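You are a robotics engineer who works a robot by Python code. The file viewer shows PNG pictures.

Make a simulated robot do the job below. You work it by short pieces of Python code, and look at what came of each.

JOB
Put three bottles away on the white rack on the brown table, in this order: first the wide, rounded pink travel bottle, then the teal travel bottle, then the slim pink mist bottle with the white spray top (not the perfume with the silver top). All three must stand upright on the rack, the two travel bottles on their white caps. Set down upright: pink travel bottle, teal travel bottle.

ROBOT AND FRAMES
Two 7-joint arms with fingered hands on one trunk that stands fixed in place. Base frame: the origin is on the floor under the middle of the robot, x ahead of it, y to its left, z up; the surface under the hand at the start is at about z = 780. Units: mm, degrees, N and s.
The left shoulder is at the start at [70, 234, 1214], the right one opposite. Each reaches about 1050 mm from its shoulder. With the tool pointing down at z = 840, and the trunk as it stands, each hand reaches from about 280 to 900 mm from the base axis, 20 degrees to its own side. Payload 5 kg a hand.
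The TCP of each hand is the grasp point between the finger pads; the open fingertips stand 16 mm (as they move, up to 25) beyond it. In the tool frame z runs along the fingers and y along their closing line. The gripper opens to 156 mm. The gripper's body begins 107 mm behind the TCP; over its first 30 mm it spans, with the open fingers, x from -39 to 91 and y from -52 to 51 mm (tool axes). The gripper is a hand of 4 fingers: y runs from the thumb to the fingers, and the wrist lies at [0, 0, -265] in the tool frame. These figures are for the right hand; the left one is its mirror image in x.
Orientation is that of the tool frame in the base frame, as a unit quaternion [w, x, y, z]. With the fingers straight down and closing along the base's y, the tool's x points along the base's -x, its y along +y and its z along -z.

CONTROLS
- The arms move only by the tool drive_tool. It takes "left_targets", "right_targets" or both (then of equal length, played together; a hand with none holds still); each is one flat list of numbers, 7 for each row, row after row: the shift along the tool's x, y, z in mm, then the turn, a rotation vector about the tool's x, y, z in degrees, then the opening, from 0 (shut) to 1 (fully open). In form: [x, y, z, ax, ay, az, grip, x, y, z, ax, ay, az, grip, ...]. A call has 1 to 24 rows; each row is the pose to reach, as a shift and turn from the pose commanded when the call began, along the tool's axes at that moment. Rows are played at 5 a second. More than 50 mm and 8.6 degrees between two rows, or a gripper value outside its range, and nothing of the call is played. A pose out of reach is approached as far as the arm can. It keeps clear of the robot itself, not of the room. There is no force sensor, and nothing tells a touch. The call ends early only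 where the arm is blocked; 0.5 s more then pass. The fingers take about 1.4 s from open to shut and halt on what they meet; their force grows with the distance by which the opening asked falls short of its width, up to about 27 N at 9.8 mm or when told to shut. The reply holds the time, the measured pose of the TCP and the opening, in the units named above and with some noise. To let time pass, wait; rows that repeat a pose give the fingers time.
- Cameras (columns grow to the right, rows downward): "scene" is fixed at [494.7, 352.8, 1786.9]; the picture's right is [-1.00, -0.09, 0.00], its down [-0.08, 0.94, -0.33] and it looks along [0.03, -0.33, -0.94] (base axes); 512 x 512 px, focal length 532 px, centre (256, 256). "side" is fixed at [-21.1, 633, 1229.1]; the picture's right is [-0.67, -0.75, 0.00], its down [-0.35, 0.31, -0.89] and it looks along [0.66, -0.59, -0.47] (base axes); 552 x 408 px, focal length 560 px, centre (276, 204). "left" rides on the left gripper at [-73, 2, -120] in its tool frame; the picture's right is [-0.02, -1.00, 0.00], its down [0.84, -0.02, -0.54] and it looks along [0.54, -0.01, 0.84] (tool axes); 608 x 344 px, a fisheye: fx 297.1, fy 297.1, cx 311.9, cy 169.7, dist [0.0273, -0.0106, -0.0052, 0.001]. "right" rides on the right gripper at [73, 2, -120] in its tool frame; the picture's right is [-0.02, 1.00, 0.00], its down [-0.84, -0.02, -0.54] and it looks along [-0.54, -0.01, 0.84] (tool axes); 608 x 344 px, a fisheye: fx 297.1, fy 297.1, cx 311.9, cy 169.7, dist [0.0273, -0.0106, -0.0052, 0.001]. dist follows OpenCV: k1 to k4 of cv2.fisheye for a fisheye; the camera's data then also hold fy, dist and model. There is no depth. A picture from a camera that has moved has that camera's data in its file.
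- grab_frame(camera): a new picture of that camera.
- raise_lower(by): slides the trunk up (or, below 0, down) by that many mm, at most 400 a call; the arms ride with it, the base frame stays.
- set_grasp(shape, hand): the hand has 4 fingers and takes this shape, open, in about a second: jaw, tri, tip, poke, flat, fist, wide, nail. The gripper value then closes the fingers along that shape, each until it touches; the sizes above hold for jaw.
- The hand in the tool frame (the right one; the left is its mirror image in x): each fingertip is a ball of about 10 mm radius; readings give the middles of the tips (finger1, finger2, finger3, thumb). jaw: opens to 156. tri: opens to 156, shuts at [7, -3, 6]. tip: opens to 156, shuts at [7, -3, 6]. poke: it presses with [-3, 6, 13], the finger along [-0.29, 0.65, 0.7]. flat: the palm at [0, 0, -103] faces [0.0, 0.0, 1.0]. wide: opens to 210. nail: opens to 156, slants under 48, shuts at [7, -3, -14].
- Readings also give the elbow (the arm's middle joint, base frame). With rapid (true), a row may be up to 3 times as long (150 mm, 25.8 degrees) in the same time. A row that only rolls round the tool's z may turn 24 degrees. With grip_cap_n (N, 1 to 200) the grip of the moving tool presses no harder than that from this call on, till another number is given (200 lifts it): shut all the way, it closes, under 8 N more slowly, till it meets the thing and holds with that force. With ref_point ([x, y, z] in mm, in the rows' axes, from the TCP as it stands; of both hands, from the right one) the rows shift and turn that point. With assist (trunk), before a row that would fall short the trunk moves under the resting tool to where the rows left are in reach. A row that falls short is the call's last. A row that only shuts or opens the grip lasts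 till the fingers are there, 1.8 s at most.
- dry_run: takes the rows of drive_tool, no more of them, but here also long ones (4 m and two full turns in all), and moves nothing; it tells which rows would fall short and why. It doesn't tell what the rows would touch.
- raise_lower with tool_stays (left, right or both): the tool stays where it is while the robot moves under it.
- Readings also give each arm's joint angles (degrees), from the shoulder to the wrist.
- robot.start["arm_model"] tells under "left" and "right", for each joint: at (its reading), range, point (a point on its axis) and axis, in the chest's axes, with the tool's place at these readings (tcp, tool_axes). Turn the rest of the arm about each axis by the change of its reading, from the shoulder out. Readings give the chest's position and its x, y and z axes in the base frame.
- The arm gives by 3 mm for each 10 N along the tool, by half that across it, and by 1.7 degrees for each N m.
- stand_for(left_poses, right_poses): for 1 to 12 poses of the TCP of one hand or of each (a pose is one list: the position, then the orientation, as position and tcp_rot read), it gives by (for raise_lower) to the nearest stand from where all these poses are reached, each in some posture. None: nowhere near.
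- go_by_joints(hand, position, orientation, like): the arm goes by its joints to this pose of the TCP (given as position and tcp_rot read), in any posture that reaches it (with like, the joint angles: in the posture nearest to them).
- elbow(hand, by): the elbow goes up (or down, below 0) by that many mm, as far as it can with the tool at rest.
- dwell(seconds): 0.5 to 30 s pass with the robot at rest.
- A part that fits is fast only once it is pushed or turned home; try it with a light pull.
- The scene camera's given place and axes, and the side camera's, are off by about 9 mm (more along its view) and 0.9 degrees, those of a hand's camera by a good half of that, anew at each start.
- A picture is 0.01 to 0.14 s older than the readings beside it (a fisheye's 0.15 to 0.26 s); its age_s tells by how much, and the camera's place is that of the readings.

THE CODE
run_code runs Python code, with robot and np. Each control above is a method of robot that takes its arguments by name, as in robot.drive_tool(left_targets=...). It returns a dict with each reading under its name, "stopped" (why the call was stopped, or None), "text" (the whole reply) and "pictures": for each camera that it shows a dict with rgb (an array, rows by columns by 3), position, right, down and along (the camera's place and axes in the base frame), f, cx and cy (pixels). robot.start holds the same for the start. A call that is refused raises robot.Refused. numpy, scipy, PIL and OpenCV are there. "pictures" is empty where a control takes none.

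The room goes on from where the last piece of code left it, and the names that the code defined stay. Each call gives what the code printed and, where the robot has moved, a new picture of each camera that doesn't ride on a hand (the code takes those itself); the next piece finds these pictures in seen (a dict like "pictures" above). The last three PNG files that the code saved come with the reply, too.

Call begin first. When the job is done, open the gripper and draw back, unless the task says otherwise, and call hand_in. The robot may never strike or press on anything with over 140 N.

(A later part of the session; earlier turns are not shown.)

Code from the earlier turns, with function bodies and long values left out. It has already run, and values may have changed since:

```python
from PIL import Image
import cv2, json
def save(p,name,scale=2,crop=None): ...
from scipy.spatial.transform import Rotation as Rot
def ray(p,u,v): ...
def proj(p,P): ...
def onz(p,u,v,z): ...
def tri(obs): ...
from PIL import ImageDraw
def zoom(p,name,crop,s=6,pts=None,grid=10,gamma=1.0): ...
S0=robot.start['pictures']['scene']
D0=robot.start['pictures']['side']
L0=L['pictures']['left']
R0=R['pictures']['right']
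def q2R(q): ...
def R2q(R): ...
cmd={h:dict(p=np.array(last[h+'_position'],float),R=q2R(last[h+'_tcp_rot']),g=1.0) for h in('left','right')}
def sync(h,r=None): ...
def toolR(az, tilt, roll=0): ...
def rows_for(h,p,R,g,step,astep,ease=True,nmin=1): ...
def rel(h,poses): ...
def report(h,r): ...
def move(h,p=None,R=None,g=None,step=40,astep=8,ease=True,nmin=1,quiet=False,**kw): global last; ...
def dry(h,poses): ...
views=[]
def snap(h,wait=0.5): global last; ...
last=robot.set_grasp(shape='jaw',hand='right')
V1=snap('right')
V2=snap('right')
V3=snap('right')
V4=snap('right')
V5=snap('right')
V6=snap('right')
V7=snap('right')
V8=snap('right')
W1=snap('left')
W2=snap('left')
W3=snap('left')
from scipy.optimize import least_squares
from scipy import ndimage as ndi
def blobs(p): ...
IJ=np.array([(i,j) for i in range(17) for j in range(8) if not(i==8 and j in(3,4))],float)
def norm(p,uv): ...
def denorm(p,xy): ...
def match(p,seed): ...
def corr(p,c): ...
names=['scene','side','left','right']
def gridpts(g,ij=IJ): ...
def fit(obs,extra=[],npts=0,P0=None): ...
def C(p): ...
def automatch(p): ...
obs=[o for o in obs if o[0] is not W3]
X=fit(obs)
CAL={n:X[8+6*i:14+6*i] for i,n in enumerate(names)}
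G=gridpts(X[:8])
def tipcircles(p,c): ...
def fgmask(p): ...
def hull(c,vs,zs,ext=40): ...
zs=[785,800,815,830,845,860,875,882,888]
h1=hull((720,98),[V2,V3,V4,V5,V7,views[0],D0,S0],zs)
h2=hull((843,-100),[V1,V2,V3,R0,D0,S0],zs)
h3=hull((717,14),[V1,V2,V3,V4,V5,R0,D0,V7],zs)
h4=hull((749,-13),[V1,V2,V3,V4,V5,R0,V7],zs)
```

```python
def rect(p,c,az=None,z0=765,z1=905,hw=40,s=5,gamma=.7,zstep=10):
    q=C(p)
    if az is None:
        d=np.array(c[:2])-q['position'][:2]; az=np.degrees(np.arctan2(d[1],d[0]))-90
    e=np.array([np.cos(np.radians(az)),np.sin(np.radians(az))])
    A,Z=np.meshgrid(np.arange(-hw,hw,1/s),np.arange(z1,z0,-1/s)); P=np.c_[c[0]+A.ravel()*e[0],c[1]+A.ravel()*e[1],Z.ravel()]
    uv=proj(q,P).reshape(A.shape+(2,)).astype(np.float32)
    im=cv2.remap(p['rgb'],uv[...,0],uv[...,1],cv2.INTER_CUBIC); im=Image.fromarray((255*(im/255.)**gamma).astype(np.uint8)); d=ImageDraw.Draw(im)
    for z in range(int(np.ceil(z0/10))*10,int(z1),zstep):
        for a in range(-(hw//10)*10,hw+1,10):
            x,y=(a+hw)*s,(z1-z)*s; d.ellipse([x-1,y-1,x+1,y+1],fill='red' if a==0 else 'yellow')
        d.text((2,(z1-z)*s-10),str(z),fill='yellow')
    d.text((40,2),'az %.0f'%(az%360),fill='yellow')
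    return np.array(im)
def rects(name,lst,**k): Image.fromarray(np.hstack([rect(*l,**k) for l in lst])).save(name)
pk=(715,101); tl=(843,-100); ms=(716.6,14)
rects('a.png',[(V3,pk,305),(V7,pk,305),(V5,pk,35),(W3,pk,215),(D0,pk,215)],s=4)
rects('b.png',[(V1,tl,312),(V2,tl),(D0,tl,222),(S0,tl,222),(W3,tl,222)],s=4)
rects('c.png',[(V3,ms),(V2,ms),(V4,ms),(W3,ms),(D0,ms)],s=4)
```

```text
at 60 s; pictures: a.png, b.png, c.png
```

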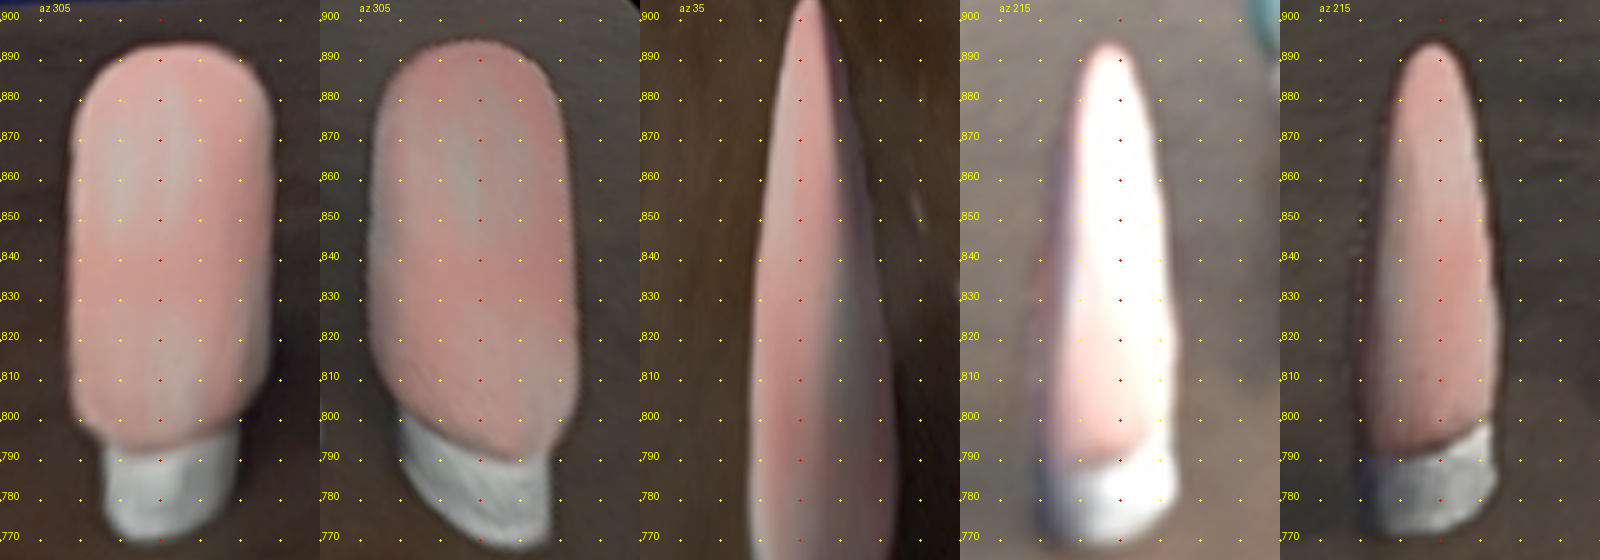

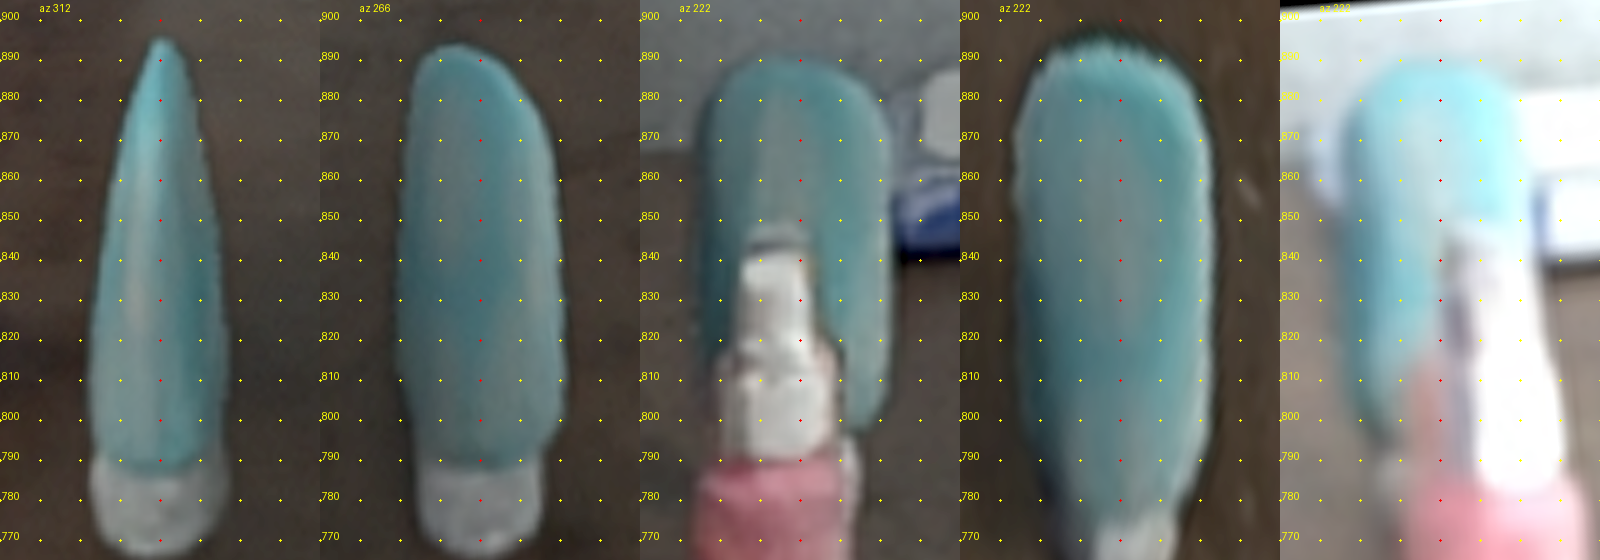

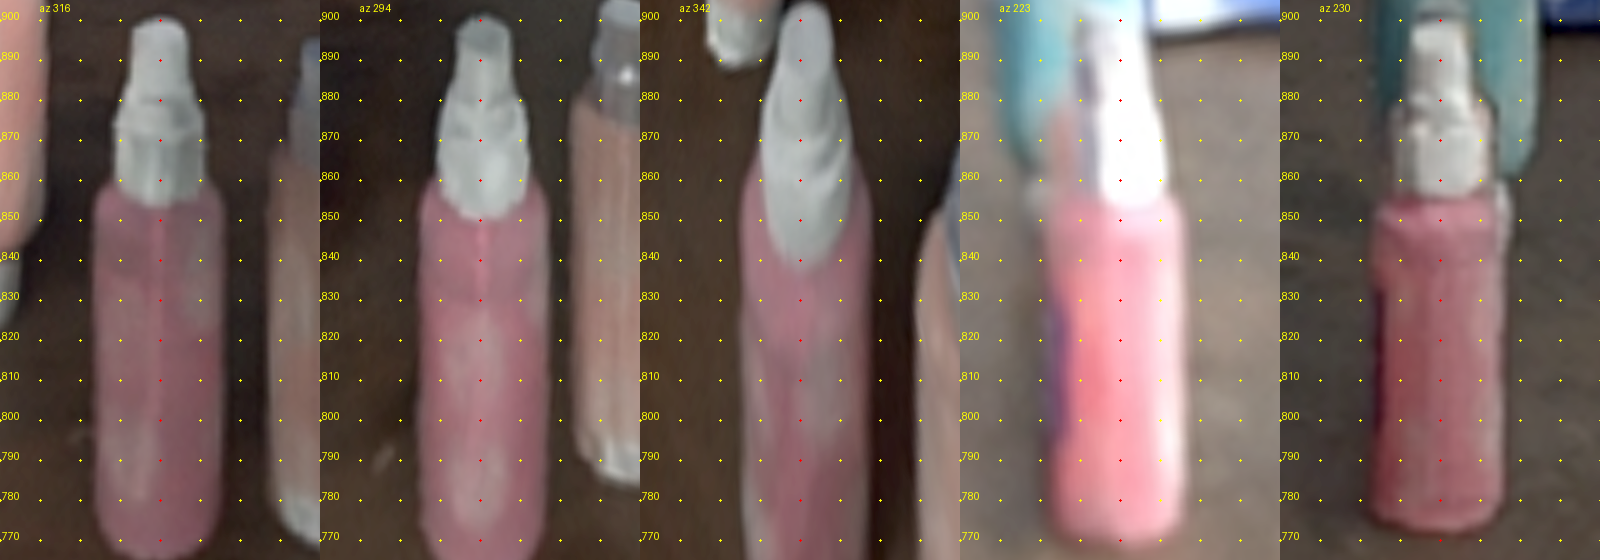

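```python
TZ=779.
from scipy.spatial import ConvexHull
from scipy.interpolate import PchipInterpolator as PI
prof=np.array([[22,21.5,16.8],[30,24,17.3],[42,24.7,17.2],[55,24.7,16],[70,24.7,14],[85,24.7,11.5],[95,23.5,9],[102,21,7],[108,16,4.5],[112,8,1.5]])
def travel(sa=1,sb=1,sh=1):
    z=np.r_[np.arange(22,100,4),np.arange(100,112.1,1.5)];a=PI(prof[:,0],prof[:,1])(z)*sa;b=PI(prof[:,0],prof[:,2])(z)*sb;t=np.linspace(0,2*np.pi,48,endpoint=False)
    body=np.c_[np.outer(a,np.cos(t)).ravel(),np.outer(b,np.sin(t)).ravel(),np.repeat(z*sh,48)]
    cap=np.c_[np.tile(16.3*np.cos(t),2),np.tile(16.3*np.sin(t),2),np.repeat([.5,17],48)]
    return [body,cap]
def cyl(r,z0,z1):
    t=np.linspace(0,2*np.pi,48,endpoint=False); z=np.linspace(z0,z1,6); return np.c_[np.tile(r*np.cos(t),6),np.tile(r*np.sin(t),6),np.repeat(z,48)]
def mist(sa=1,sb=1,sh=1): return [cyl(16.2*sa,2,74*sh),cyl(11.2*sb,79*sh,96*sh),cyl(7,100*sh,117*sh)]
def place(parts,x): 
    R=Rot.from_rotvec([x[4],x[5],0],degrees=True)*Rot.from_euler('z',x[3],degrees=True); return [x[:3]+R.apply(P) for P in parts]
def contour(q,parts):
    # list of (part, i0, i1, t), normals
    U=[proj(q,P) for P in parts];Hs=[ConvexHull(u) for u in U];out=[]
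    for k,(u,h) in enumerate(zip(U,Hs)):
        v=h.vertices;acc=0
        for i0,i1 in zip(v,np.roll(v,-1)):
            d=u[i1]-u[i0];l=np.linalg.norm(d)
            while acc<l:
                t=acc/l;pt=u[i0]+d*t;acc+=2.5
                if all(j==k or (H.equations[:,:2]@pt+H.equations[:,2]).max()>1.5 for j,H in enumerate(Hs)): out.append((k,i0,i1,t,d[1]/l,-d[0]/l,*pt))
            acc-=l
    return np.array(out)
def fitb(model,x0,vs,free=(0,1,3),iters=(4,3,2,1.5),name=None):
    x=np.array(x0,float);free=list(free);qs=[C(p) for p in vs];ims=[ndi.gaussian_filter(np.sqrt(p['rgb'].astype(np.float32)),(.6,.6,0)) for p in vs]
    for rng in iters:
        data=[]
        for q,im in zip(qs,ims):
            c=contour(q,place(model(*x[6:9]),x));s=np.arange(-rng-.5,rng+.6,.25)
            pts=c[:,None,6:8]+s[None,:,None]*c[:,None,4:6]
            val=np.stack([ndi.map_coordinates(im[...,k],[pts[...,1],pts[...,0]],order=1,mode='nearest') for k in range(3)],-1)
            gr=np.linalg.norm(val[:,4:]-val[:,:-4],axis=2);k=gr.argmax(1);ok=(gr.max(1)>.5)&(k>0)&(k<gr.shape[1]-1)
            data.append((q,c[ok],(c[:,6:8]+s[2:-2][k][:,None]*c[:,4:6])[ok]))
        def res(y):
            xx=x.copy();xx[free]=y;parts=place(model(*xx[6:9]),xx);off=np.r_[0,np.cumsum([len(P) for P in parts])];A=np.vstack(parts);r=[]
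            for q,c,e in data:
                o=off[c[:,0].astype(int)];u0=proj(q,A[o+c[:,1].astype(int)]);u1=proj(q,A[o+c[:,2].astype(int)])
                r.append((((u0+(u1-u0)*c[:,3:4])-e)*c[:,4:6]).sum(1))
            return np.concatenate(r)
        s=least_squares(res,x[free],loss='cauchy',f_scale=.6);x[free]=s.x
    print(x.round(2),'med',np.median(abs(s.fun)).round(2),len(s.fun))
    if name:
        T=[]
        for p,q in zip(vs,qs):
            c=contour(q,place(model(*x[6:9]),x))[:,6:8];ce=(c.min(0)+c.max(0))/2;h=int(np.ptp(c,axis=0).max()/2+8);cr=(int(ce[0]-h),int(ce[1]-h),int(ce[0]+h),int(ce[1]+h));k=350/(2*h)
            im=Image.fromarray((255*(p['rgb']/255.)**.7).astype(np.uint8)).crop(cr).resize((350,350),Image.BICUBIC);d=ImageDraw.Draw(im)
            for u,v in c: a,b=(u-cr[0]+.5)*k,(v-cr[1]+.5)*k;d.ellipse([a-1,b-1,a+1,b+1],fill='lime')
            T.append(np.array(im))
        while len(T)%4 and len(T)>4: T.append(T[0]*0)
        Image.fromarray(np.vstack([np.hstack(T[i:i+4]) for i in range(0,len(T),4)])).save(name)
    return x
xp=fitb(travel,[719.2,102,TZ,128,0,0,1,1,1],[V2,V3,V4,V5,V7,views[0],D0,S0],free=(0,1,2,3,6,7,8),name='a.png')
xt=fitb(travel,[843.9,-98.8,TZ,40,0,0,1,1,1],[V1,V2,V3,R0,D0,S0],free=(0,1,2,3,6,7,8),name='b.png')
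xm=fitb(mist,[717,13.5,TZ,0,0,0,1,1,1],[V1,V2,V3,V4,V5,R0,D0,S0],free=(0,1,2,6,7,8),name='c.png')
```

```text
[720.16 102.52 779.47 131.54   0.     0.     1.     0.99   0.99] med 0.46 442
[843.59 -99.24 779.8   40.95   0.     0.     0.97   0.98   0.99] med 0.44 330
[717.1   14.   778.     0.     0.     0.     0.98   1.01   1.01] med 0.51 448
at 60 s; pictures: a.png, b.png, c.png
```

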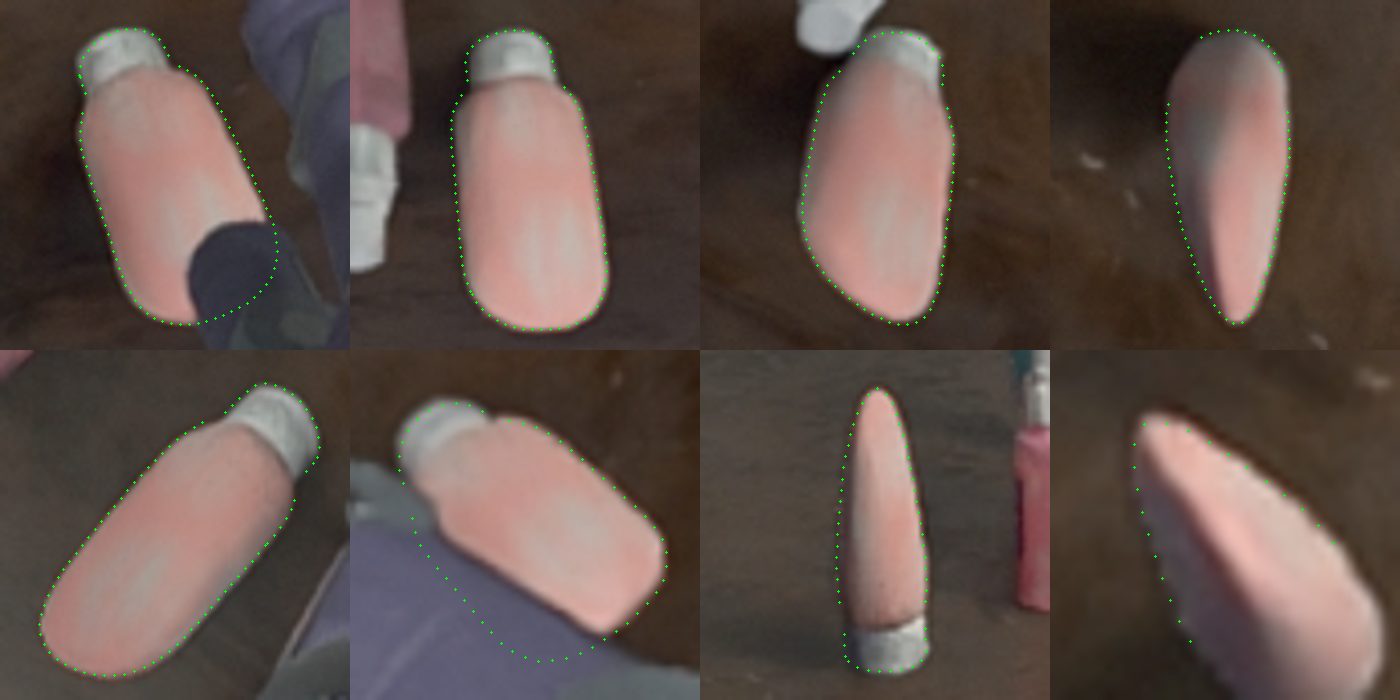

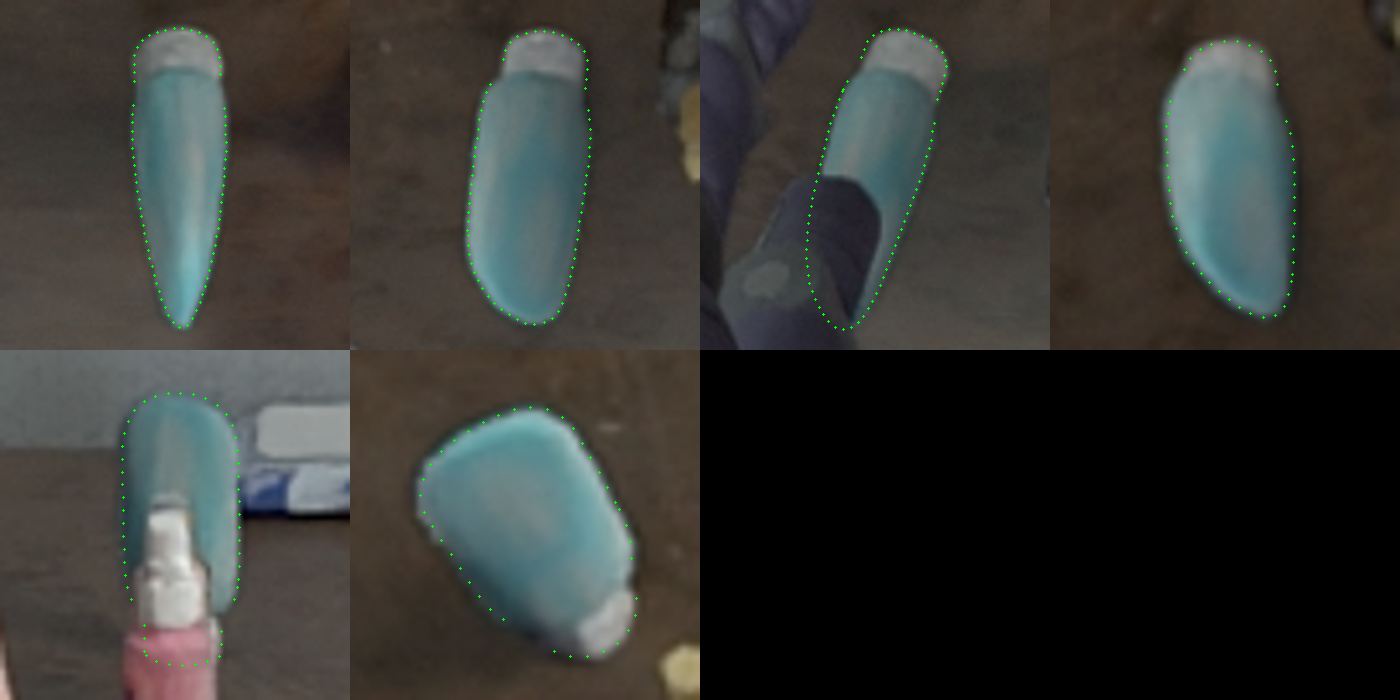

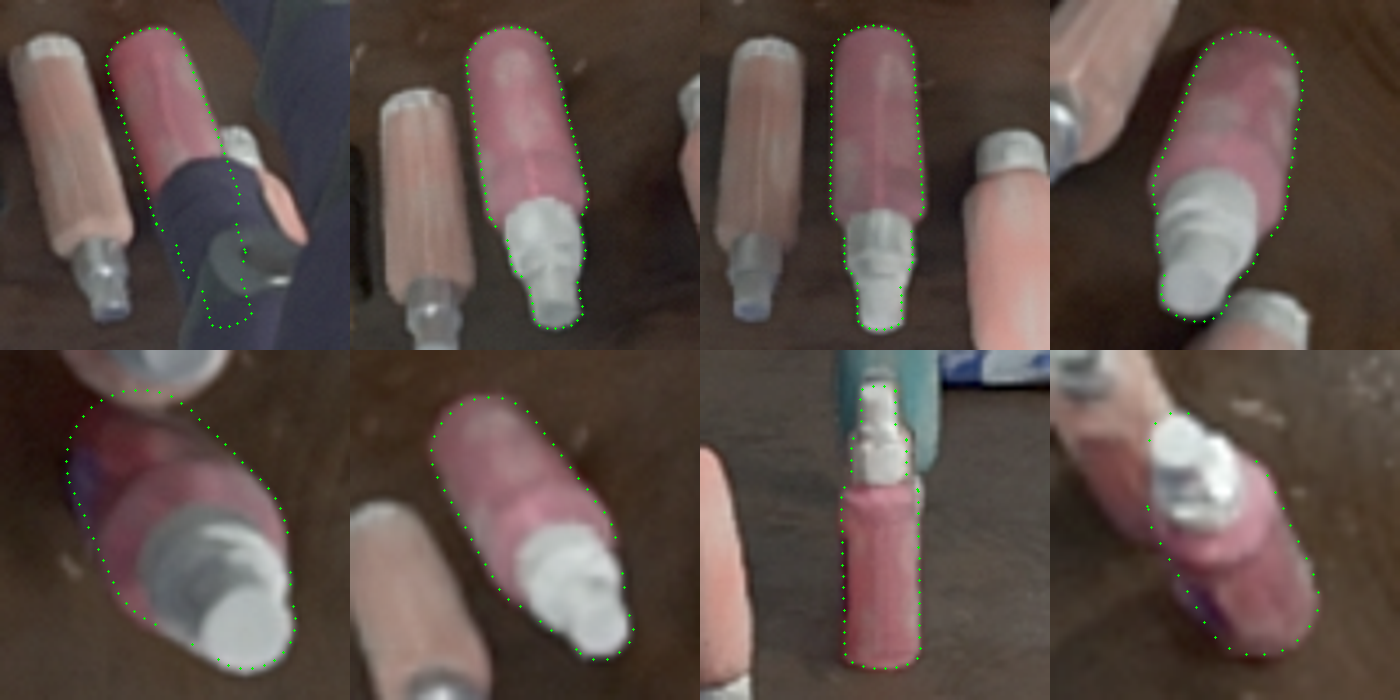

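```python
RC=X[:3].copy(); ua=np.radians(X[3]); U=np.array([np.cos(ua),np.sin(ua),0]); Vv=np.array([np.sin(ua),-np.cos(ua),0])
def rk(u,v,z=0): return RC+u*U+v*Vv+np.array([0,0,z])
def meas(h,n=3):
    global last
    P=[];Q=[]
    for _ in range(n):
        last=robot.dwell(seconds=.5);P.append(last[h+'_position']);Q.append(q2R(last[h+'_tcp_rot']))
    return np.mean(P,0),Rot.concatenate(Q).mean()
def fine(h,p,R,**k):
    move(h,p,R,quiet=True,**k); mp,mR=meas(h,2); cmd[h]['p'],cmd[h]['R']=mp,mR
    move(h,p,R,quiet=True); mp,mR=meas(h,2); print('at',mp.round(1),'err',(mp-p).round(1),(mR*R.inv()).as_rotvec(degrees=True).round(2),last[h+'_joint angles'],last[h+'_fingertips'])
Rp=toolR(131.5,0); pp=np.array([720.1,102.5,0])
dry('right',[(pp+[0,0,960],Rp),(pp+[0,0,849],Rp),(pp+[0,0,960],Rp),(rk(-78,22,150),toolR(150,0)),(rk(-78,22,70),toolR(150,0))])
move('right',pp+[0,0,980],Rp,g=.3)
fine('right',pp+[0,0,920],Rp)
P1=snap('right'); save(P1,'a.png',2)
x=fitb(travel,xp,[P1,V3,V7,V4],free=(0,1,3),name='b.png')
```

```text
every row is in reach
right fingertips at the last pose, as now bent (base frame): [[447.0, 122.0, 877.0], [409.0, 144.0, 877.0], [496.0, 294.0, 877.0], [535.0, 272.0, 877.0]]
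right t 61.8 pos [717.9, 101.3, 980.4] err [-2.2 -1.2  0.4] [-0.2  0.1 -0.2] w 50.1 J [88.0, -0.5, -79.1, 40.6, -99.7, 95.8, -1.0] elb [421.9, -201.8, 1208.6] stop None
at [721.9 101.9 919. ] err [ 1.8 -0.6 -1. ] [-0.1   0.05 -0.17] [83.9, -0.8, -81.0, 39.7, -101.0, 91.1, -1.4] [[22.3, 33.1, 6.7], [-22.7, 32.3, 7.1], [-21.6, -32.9, 5.9], [22.4, -32.4, 6.0]]
[720.2  102.85 779.47 131.84   0.     0.     1.     0.99   0.99] med 0.3 277
at 66 s; pictures: scene, side, a.png, b.png
```

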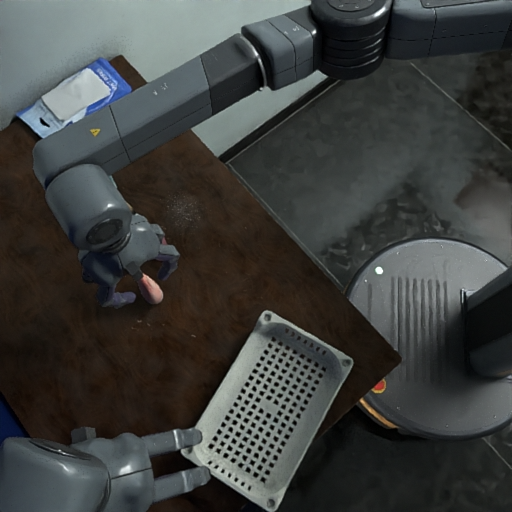

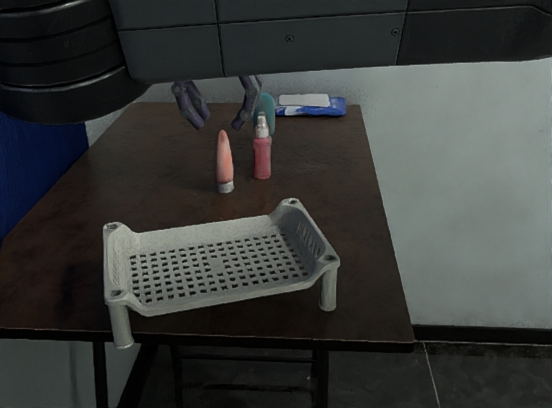

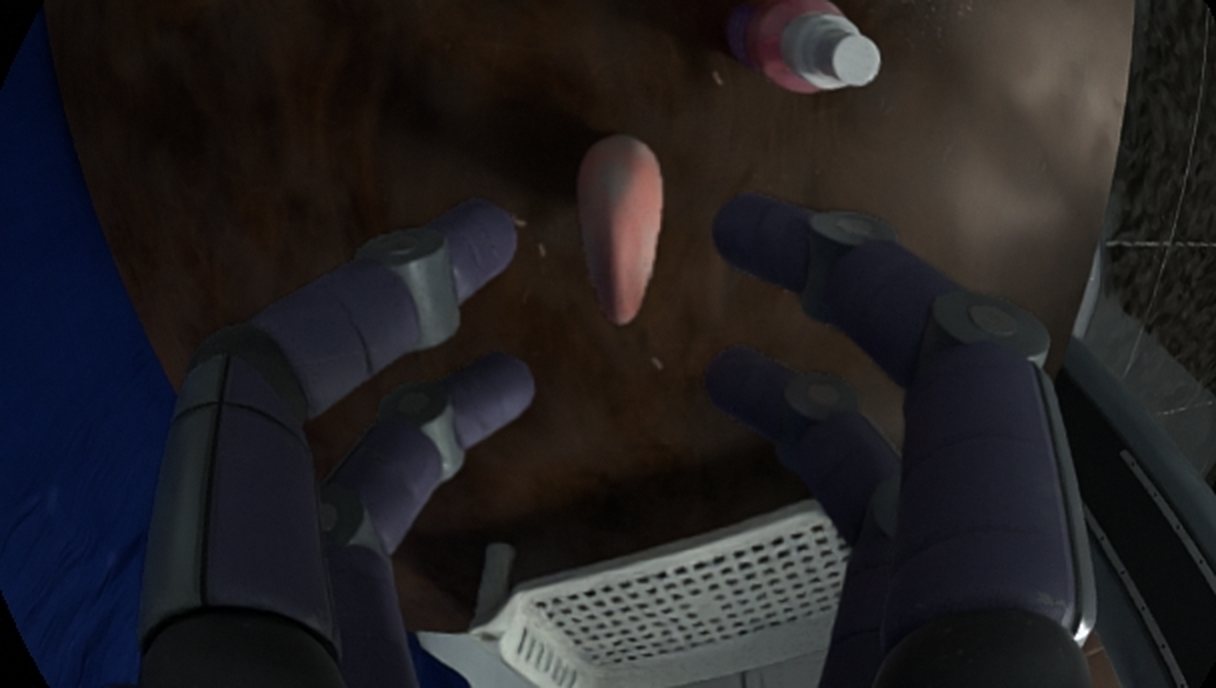

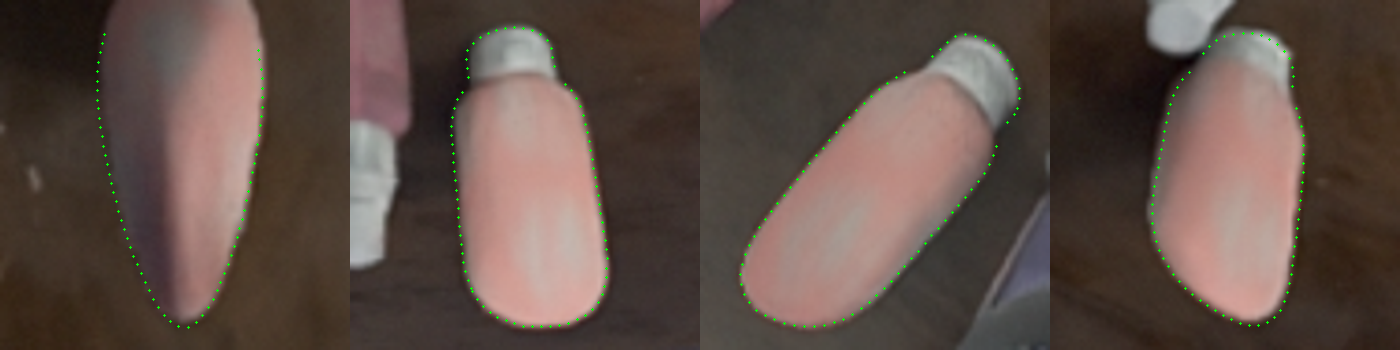

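```python
def fine(h,p,R,tol=.7,n=4,gain=.8,**k):
    p=np.array(p,float); move(h,p,R,quiet=True,**k)
    for i in range(n+1):
        mp,mR=meas(h,2); e=mp-p; a=(mR*R.inv()).as_rotvec(degrees=True); print(' err',e.round(1),a.round(2))
        if (np.linalg.norm(e)<tol and np.linalg.norm(a)<.4) or i==n: break
        cmd[h]['p']=p+gain*e; cmd[h]['R']=Rot.from_rotvec(gain*a,degrees=True)*R
        move(h,p,R,quiet=True,nmin=2)
    print('at',mp.round(1),last[h+'_joint angles'],last[h+'_fingertips'])
pp=np.array([720.2,102.7,0])
fine('right',pp+[0,0,847],Rp,step=15)
P2=snap('right'); save(P2,'a.png',2)
```

```text
err [ 1.  -1.6 -2.2] [-0.1   0.05 -0.17]
 err [-0.1  0.3 -0.1] [-0.1   0.05  0.34]
at [720.1 103.  846.8] [79.0, -2.1, -83.2, 37.0, -102.5, 85.6, -3.0] [[22.3, 33.1, 6.7], [-22.7, 32.3, 7.1], [-21.6, -32.9, 5.9], [22.4, -32.4, 6.0]]
at 71 s; pictures: scene, side, a.png
```

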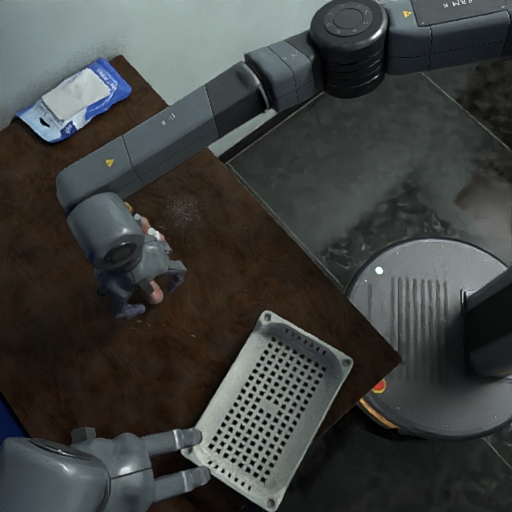

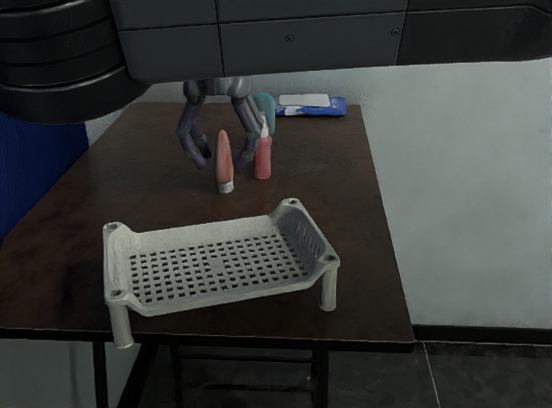

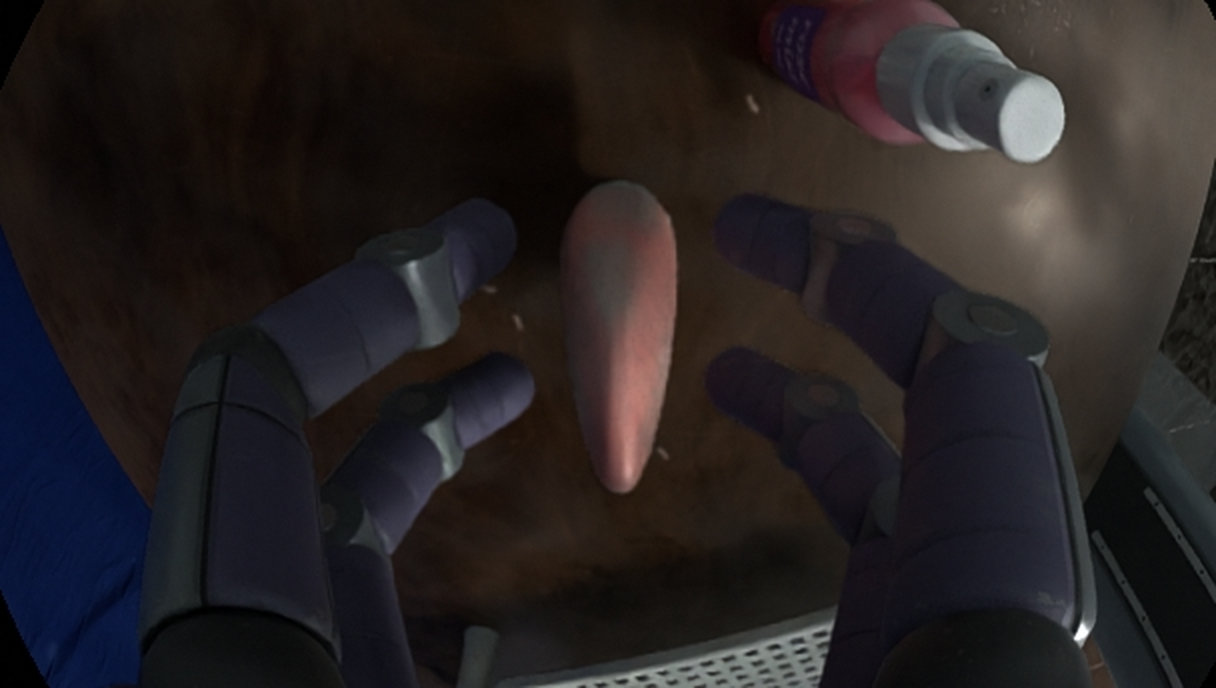

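```python
def grip(h,g,cap=None,n=1,hold=2):
    global last
    c=cmd[h]; gs=list(np.linspace(c['g'],g,n+1)[1:])+[g]*hold
    kw={} if cap is None else dict(grip_cap_n=cap)
    last=robot.drive_tool(**{h+'_targets':rel(h,[(c['p'],c['R'],x) for x in gs])},**kw); c['g']=g
    print('w',last[h+'_grip_width'],last[h+'_fingertips'],last[h+'_position'],last['stopped'])
grip('right',.2,cap=6)
grip('right',0,cap=6,hold=4)
P3=snap('right'); save(P3,'a.png',2)
grip('right',0,cap=12,hold=4)
P4=snap('right'); save(P4,'b.png',2)
Dn=snap('side',0)
x=fitb(travel,xp,[P4,Dn],free=(0,1,4,5),name='c.png')
```

```text
w 32.1 [[22.2, 24.6, 6.0], [-21.9, 24.8, 6.0], [-21.5, -24.1, 5.7], [21.9, -24.5, 6.3]] [719.5, 104.5, 846.5] None
w 13.5 [[21.6, 16.8, 6.5], [-22.4, 14.9, 5.4], [-22.2, -16.1, 5.8], [22.8, -15.9, 6.0]] [719.5, 104.5, 846.4] None
w 13.8 [[21.6, 16.8, 6.5], [-22.4, 14.9, 5.4], [-22.2, -16.1, 5.8], [22.5, -15.3, 5.9]] [719.5, 104.5, 846.2] None
[721.29 102.65 779.47 131.54   0.43  -0.21   1.     0.99   0.99] med 0.37 122
at 76 s; pictures: scene, side, a.png, b.png, c.png
```

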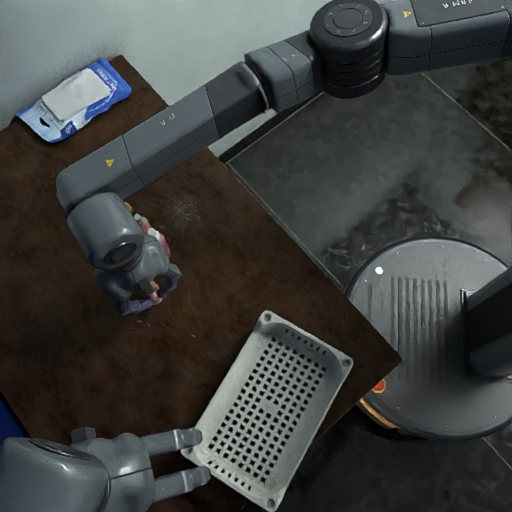

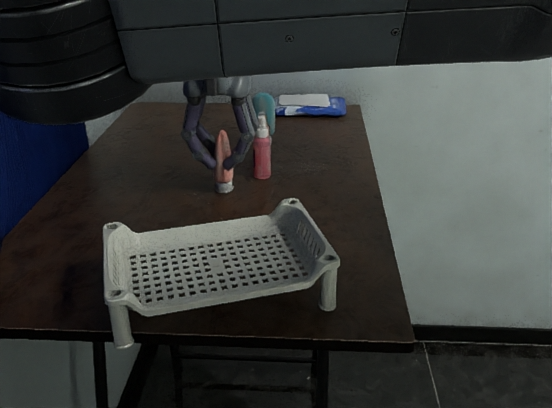

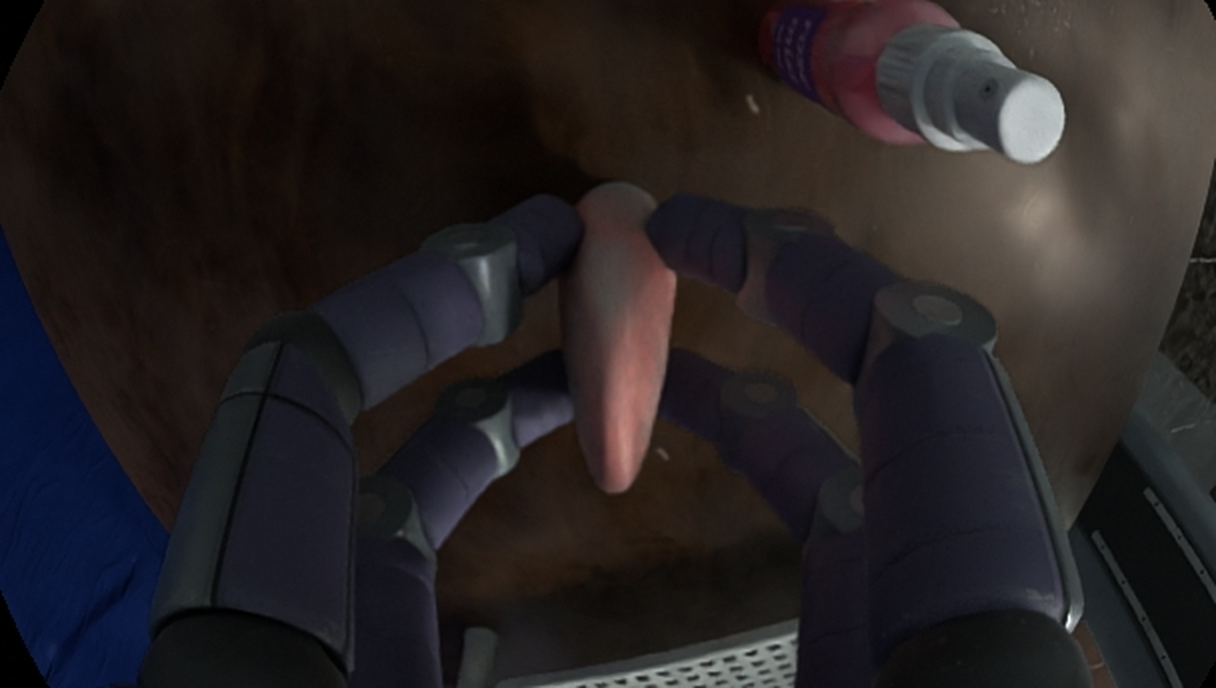

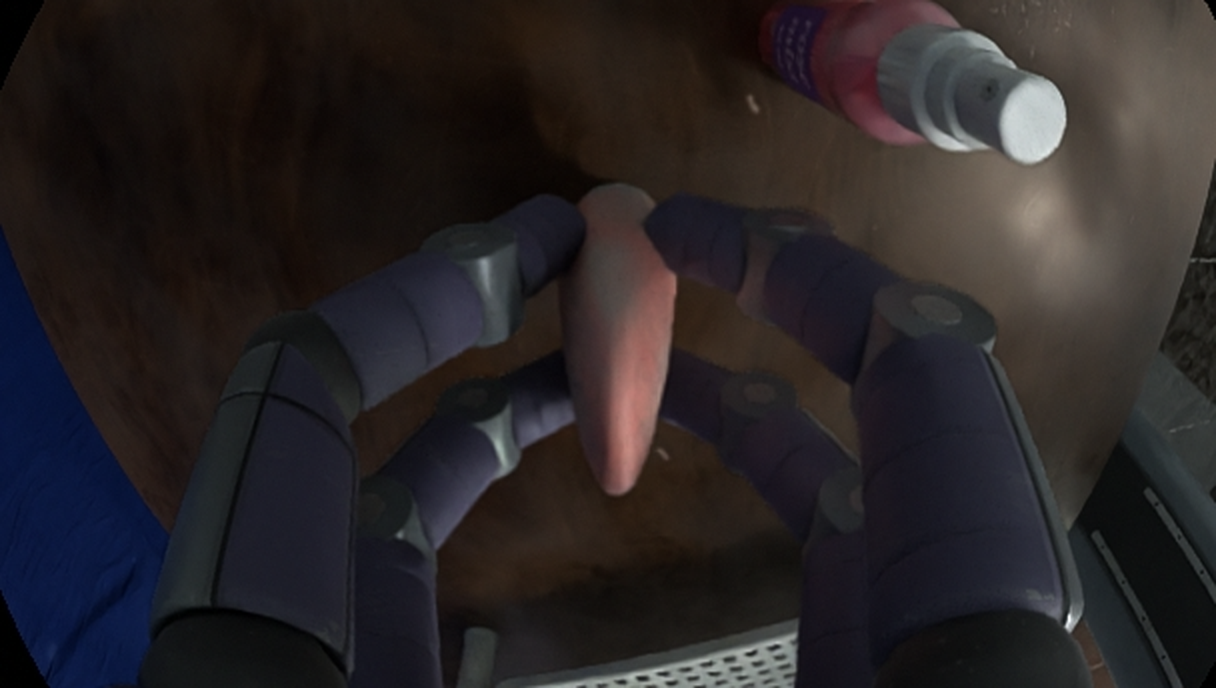

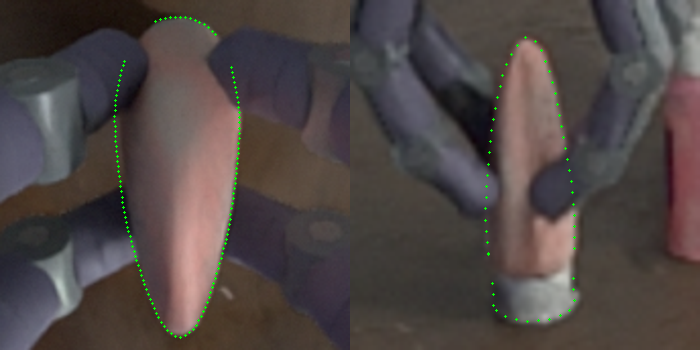

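```python
zg=846.3
move('right',cmd['right']['p']+[0,0,15],step=5)
P5=snap('right'); save(P5,'a.png',2); print(last['right_fingertips'])
move('right',cmd['right']['p']+[0,0,115],step=20)
P6=snap('right'); save(P6,'b.png',2); print(last['right_fingertips'])
```

```text
right t 77.5 pos [719.1, 102.8, 862.2] err [-1.1  0.1  0.2] [-0.1  0.   0.3] w 13.8 J [80.0, -1.5, -82.9, 38.1, -102.1, 86.7, -2.5] elb [415.0, -191.4, 1155.9] stop None
[[21.8, 15.9, 5.9], [-22.8, 14.1, 5.8], [-22.2, -14.9, 6.1], [22.5, -15.3, 5.9]]
right t 80.1 pos [719.6, 103.4, 978.2] err [-0.6  0.7  1.2] [-0.  -0.1  0.3] w 13.8 J [88.2, -0.7, -80.0, 40.3, -99.0, 95.1, -1.5] elb [420.7, -196.0, 1210.5] stop None
[[21.8, 15.9, 5.9], [-22.8, 14.1, 5.8], [-21.8, -16.2, 6.3], [22.5, -15.3, 5.9]]
at 81 s; pictures: scene, side, a.png, b.png
```

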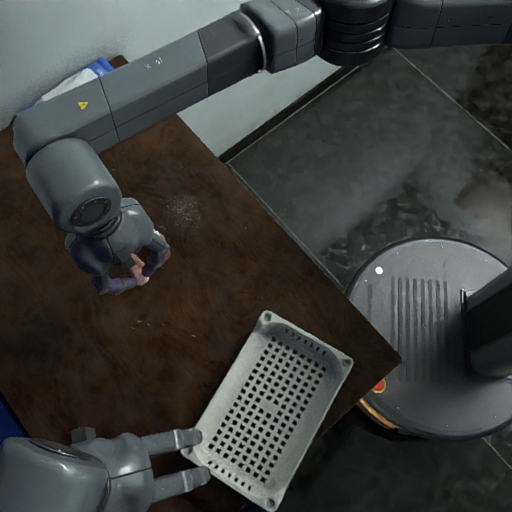

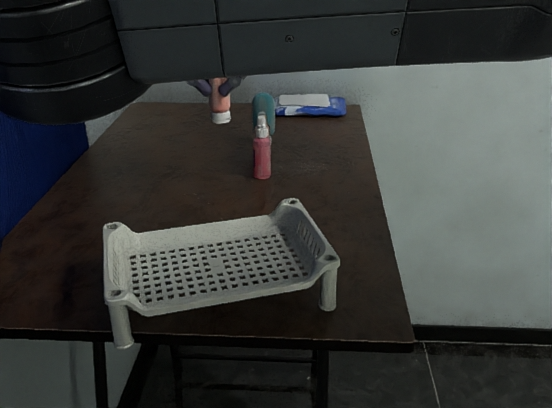

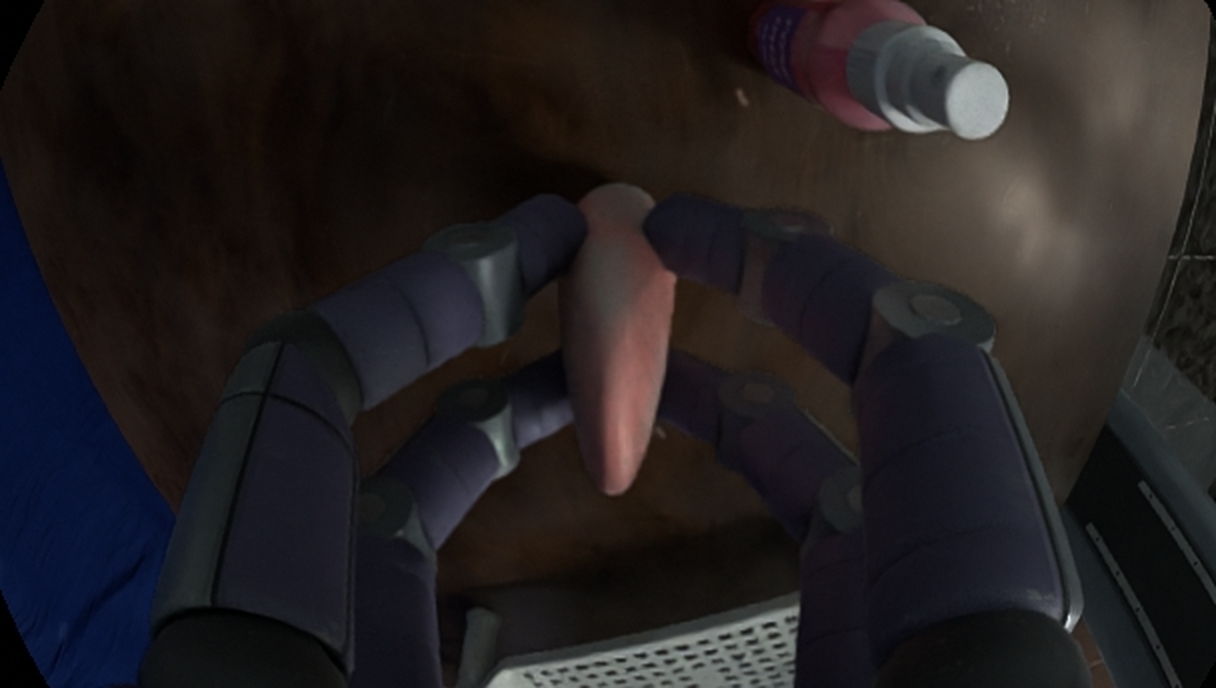

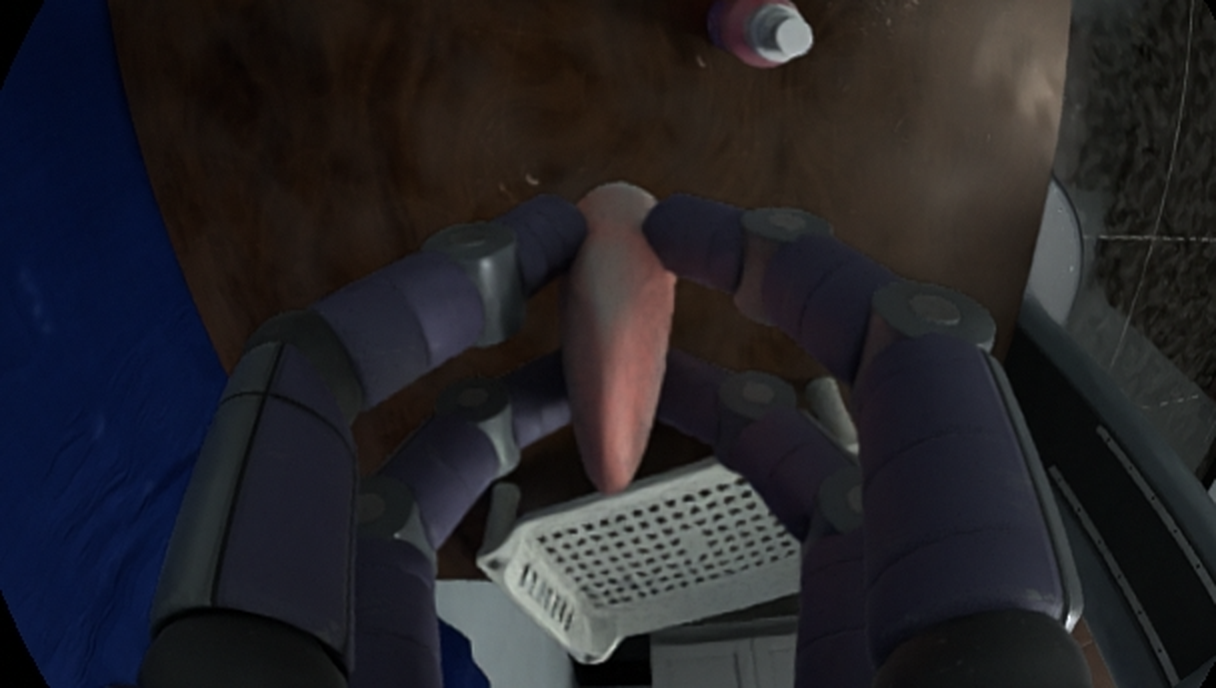

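```python
Rq=toolR(154,0); hb=zg-TZ
move('right',rk(-76,20,160),Rq,step=30,astep=5)
move('right',rk(-76,20,hb+20),Rq,step=15)
P7=snap('right'); save(P7,'a.png',2)
Dn=snap('side',0); Ln=snap('left',0); save(Ln,'b.png',2)
x0=xp.copy(); x0[:3]=P7['tp']-[0,0,hb]; x0[3]=154
x=fitb(travel,x0,[P7,Dn,Ln],free=(0,1,2,4,5),name='c.png'); print(x0)
```

```text
right t 83.9 pos [470.0, 211.6, 975.0] err [-1.4 -0.2  0.8] [0.2 0.3 0.3] w 13.9 J [83.4, 0.9, -80.2, 80.4, -98.0, 98.3, 14.1] elb [419.8, -207.3, 1181.1] stop None
right t 86.0 pos [469.5, 211.9, 901.9] err [-1.9  0.1  0.4] [0.1 0.4 0.3] w 13.9 J [78.8, 1.4, -84.9, 79.8, -101.5, 92.7, 13.5] elb [414.8, -208.8, 1152.4] stop None
[472.2  210.56 833.38 154.    -0.91  -0.21   1.     0.99   0.99] med 0.45 157
[469.5        211.9        834.8        154.           0.           0.           1.00405677   0.99235876   0.9909841 ]
at 86 s; pictures: scene, side, a.png, b.png, c.png
```

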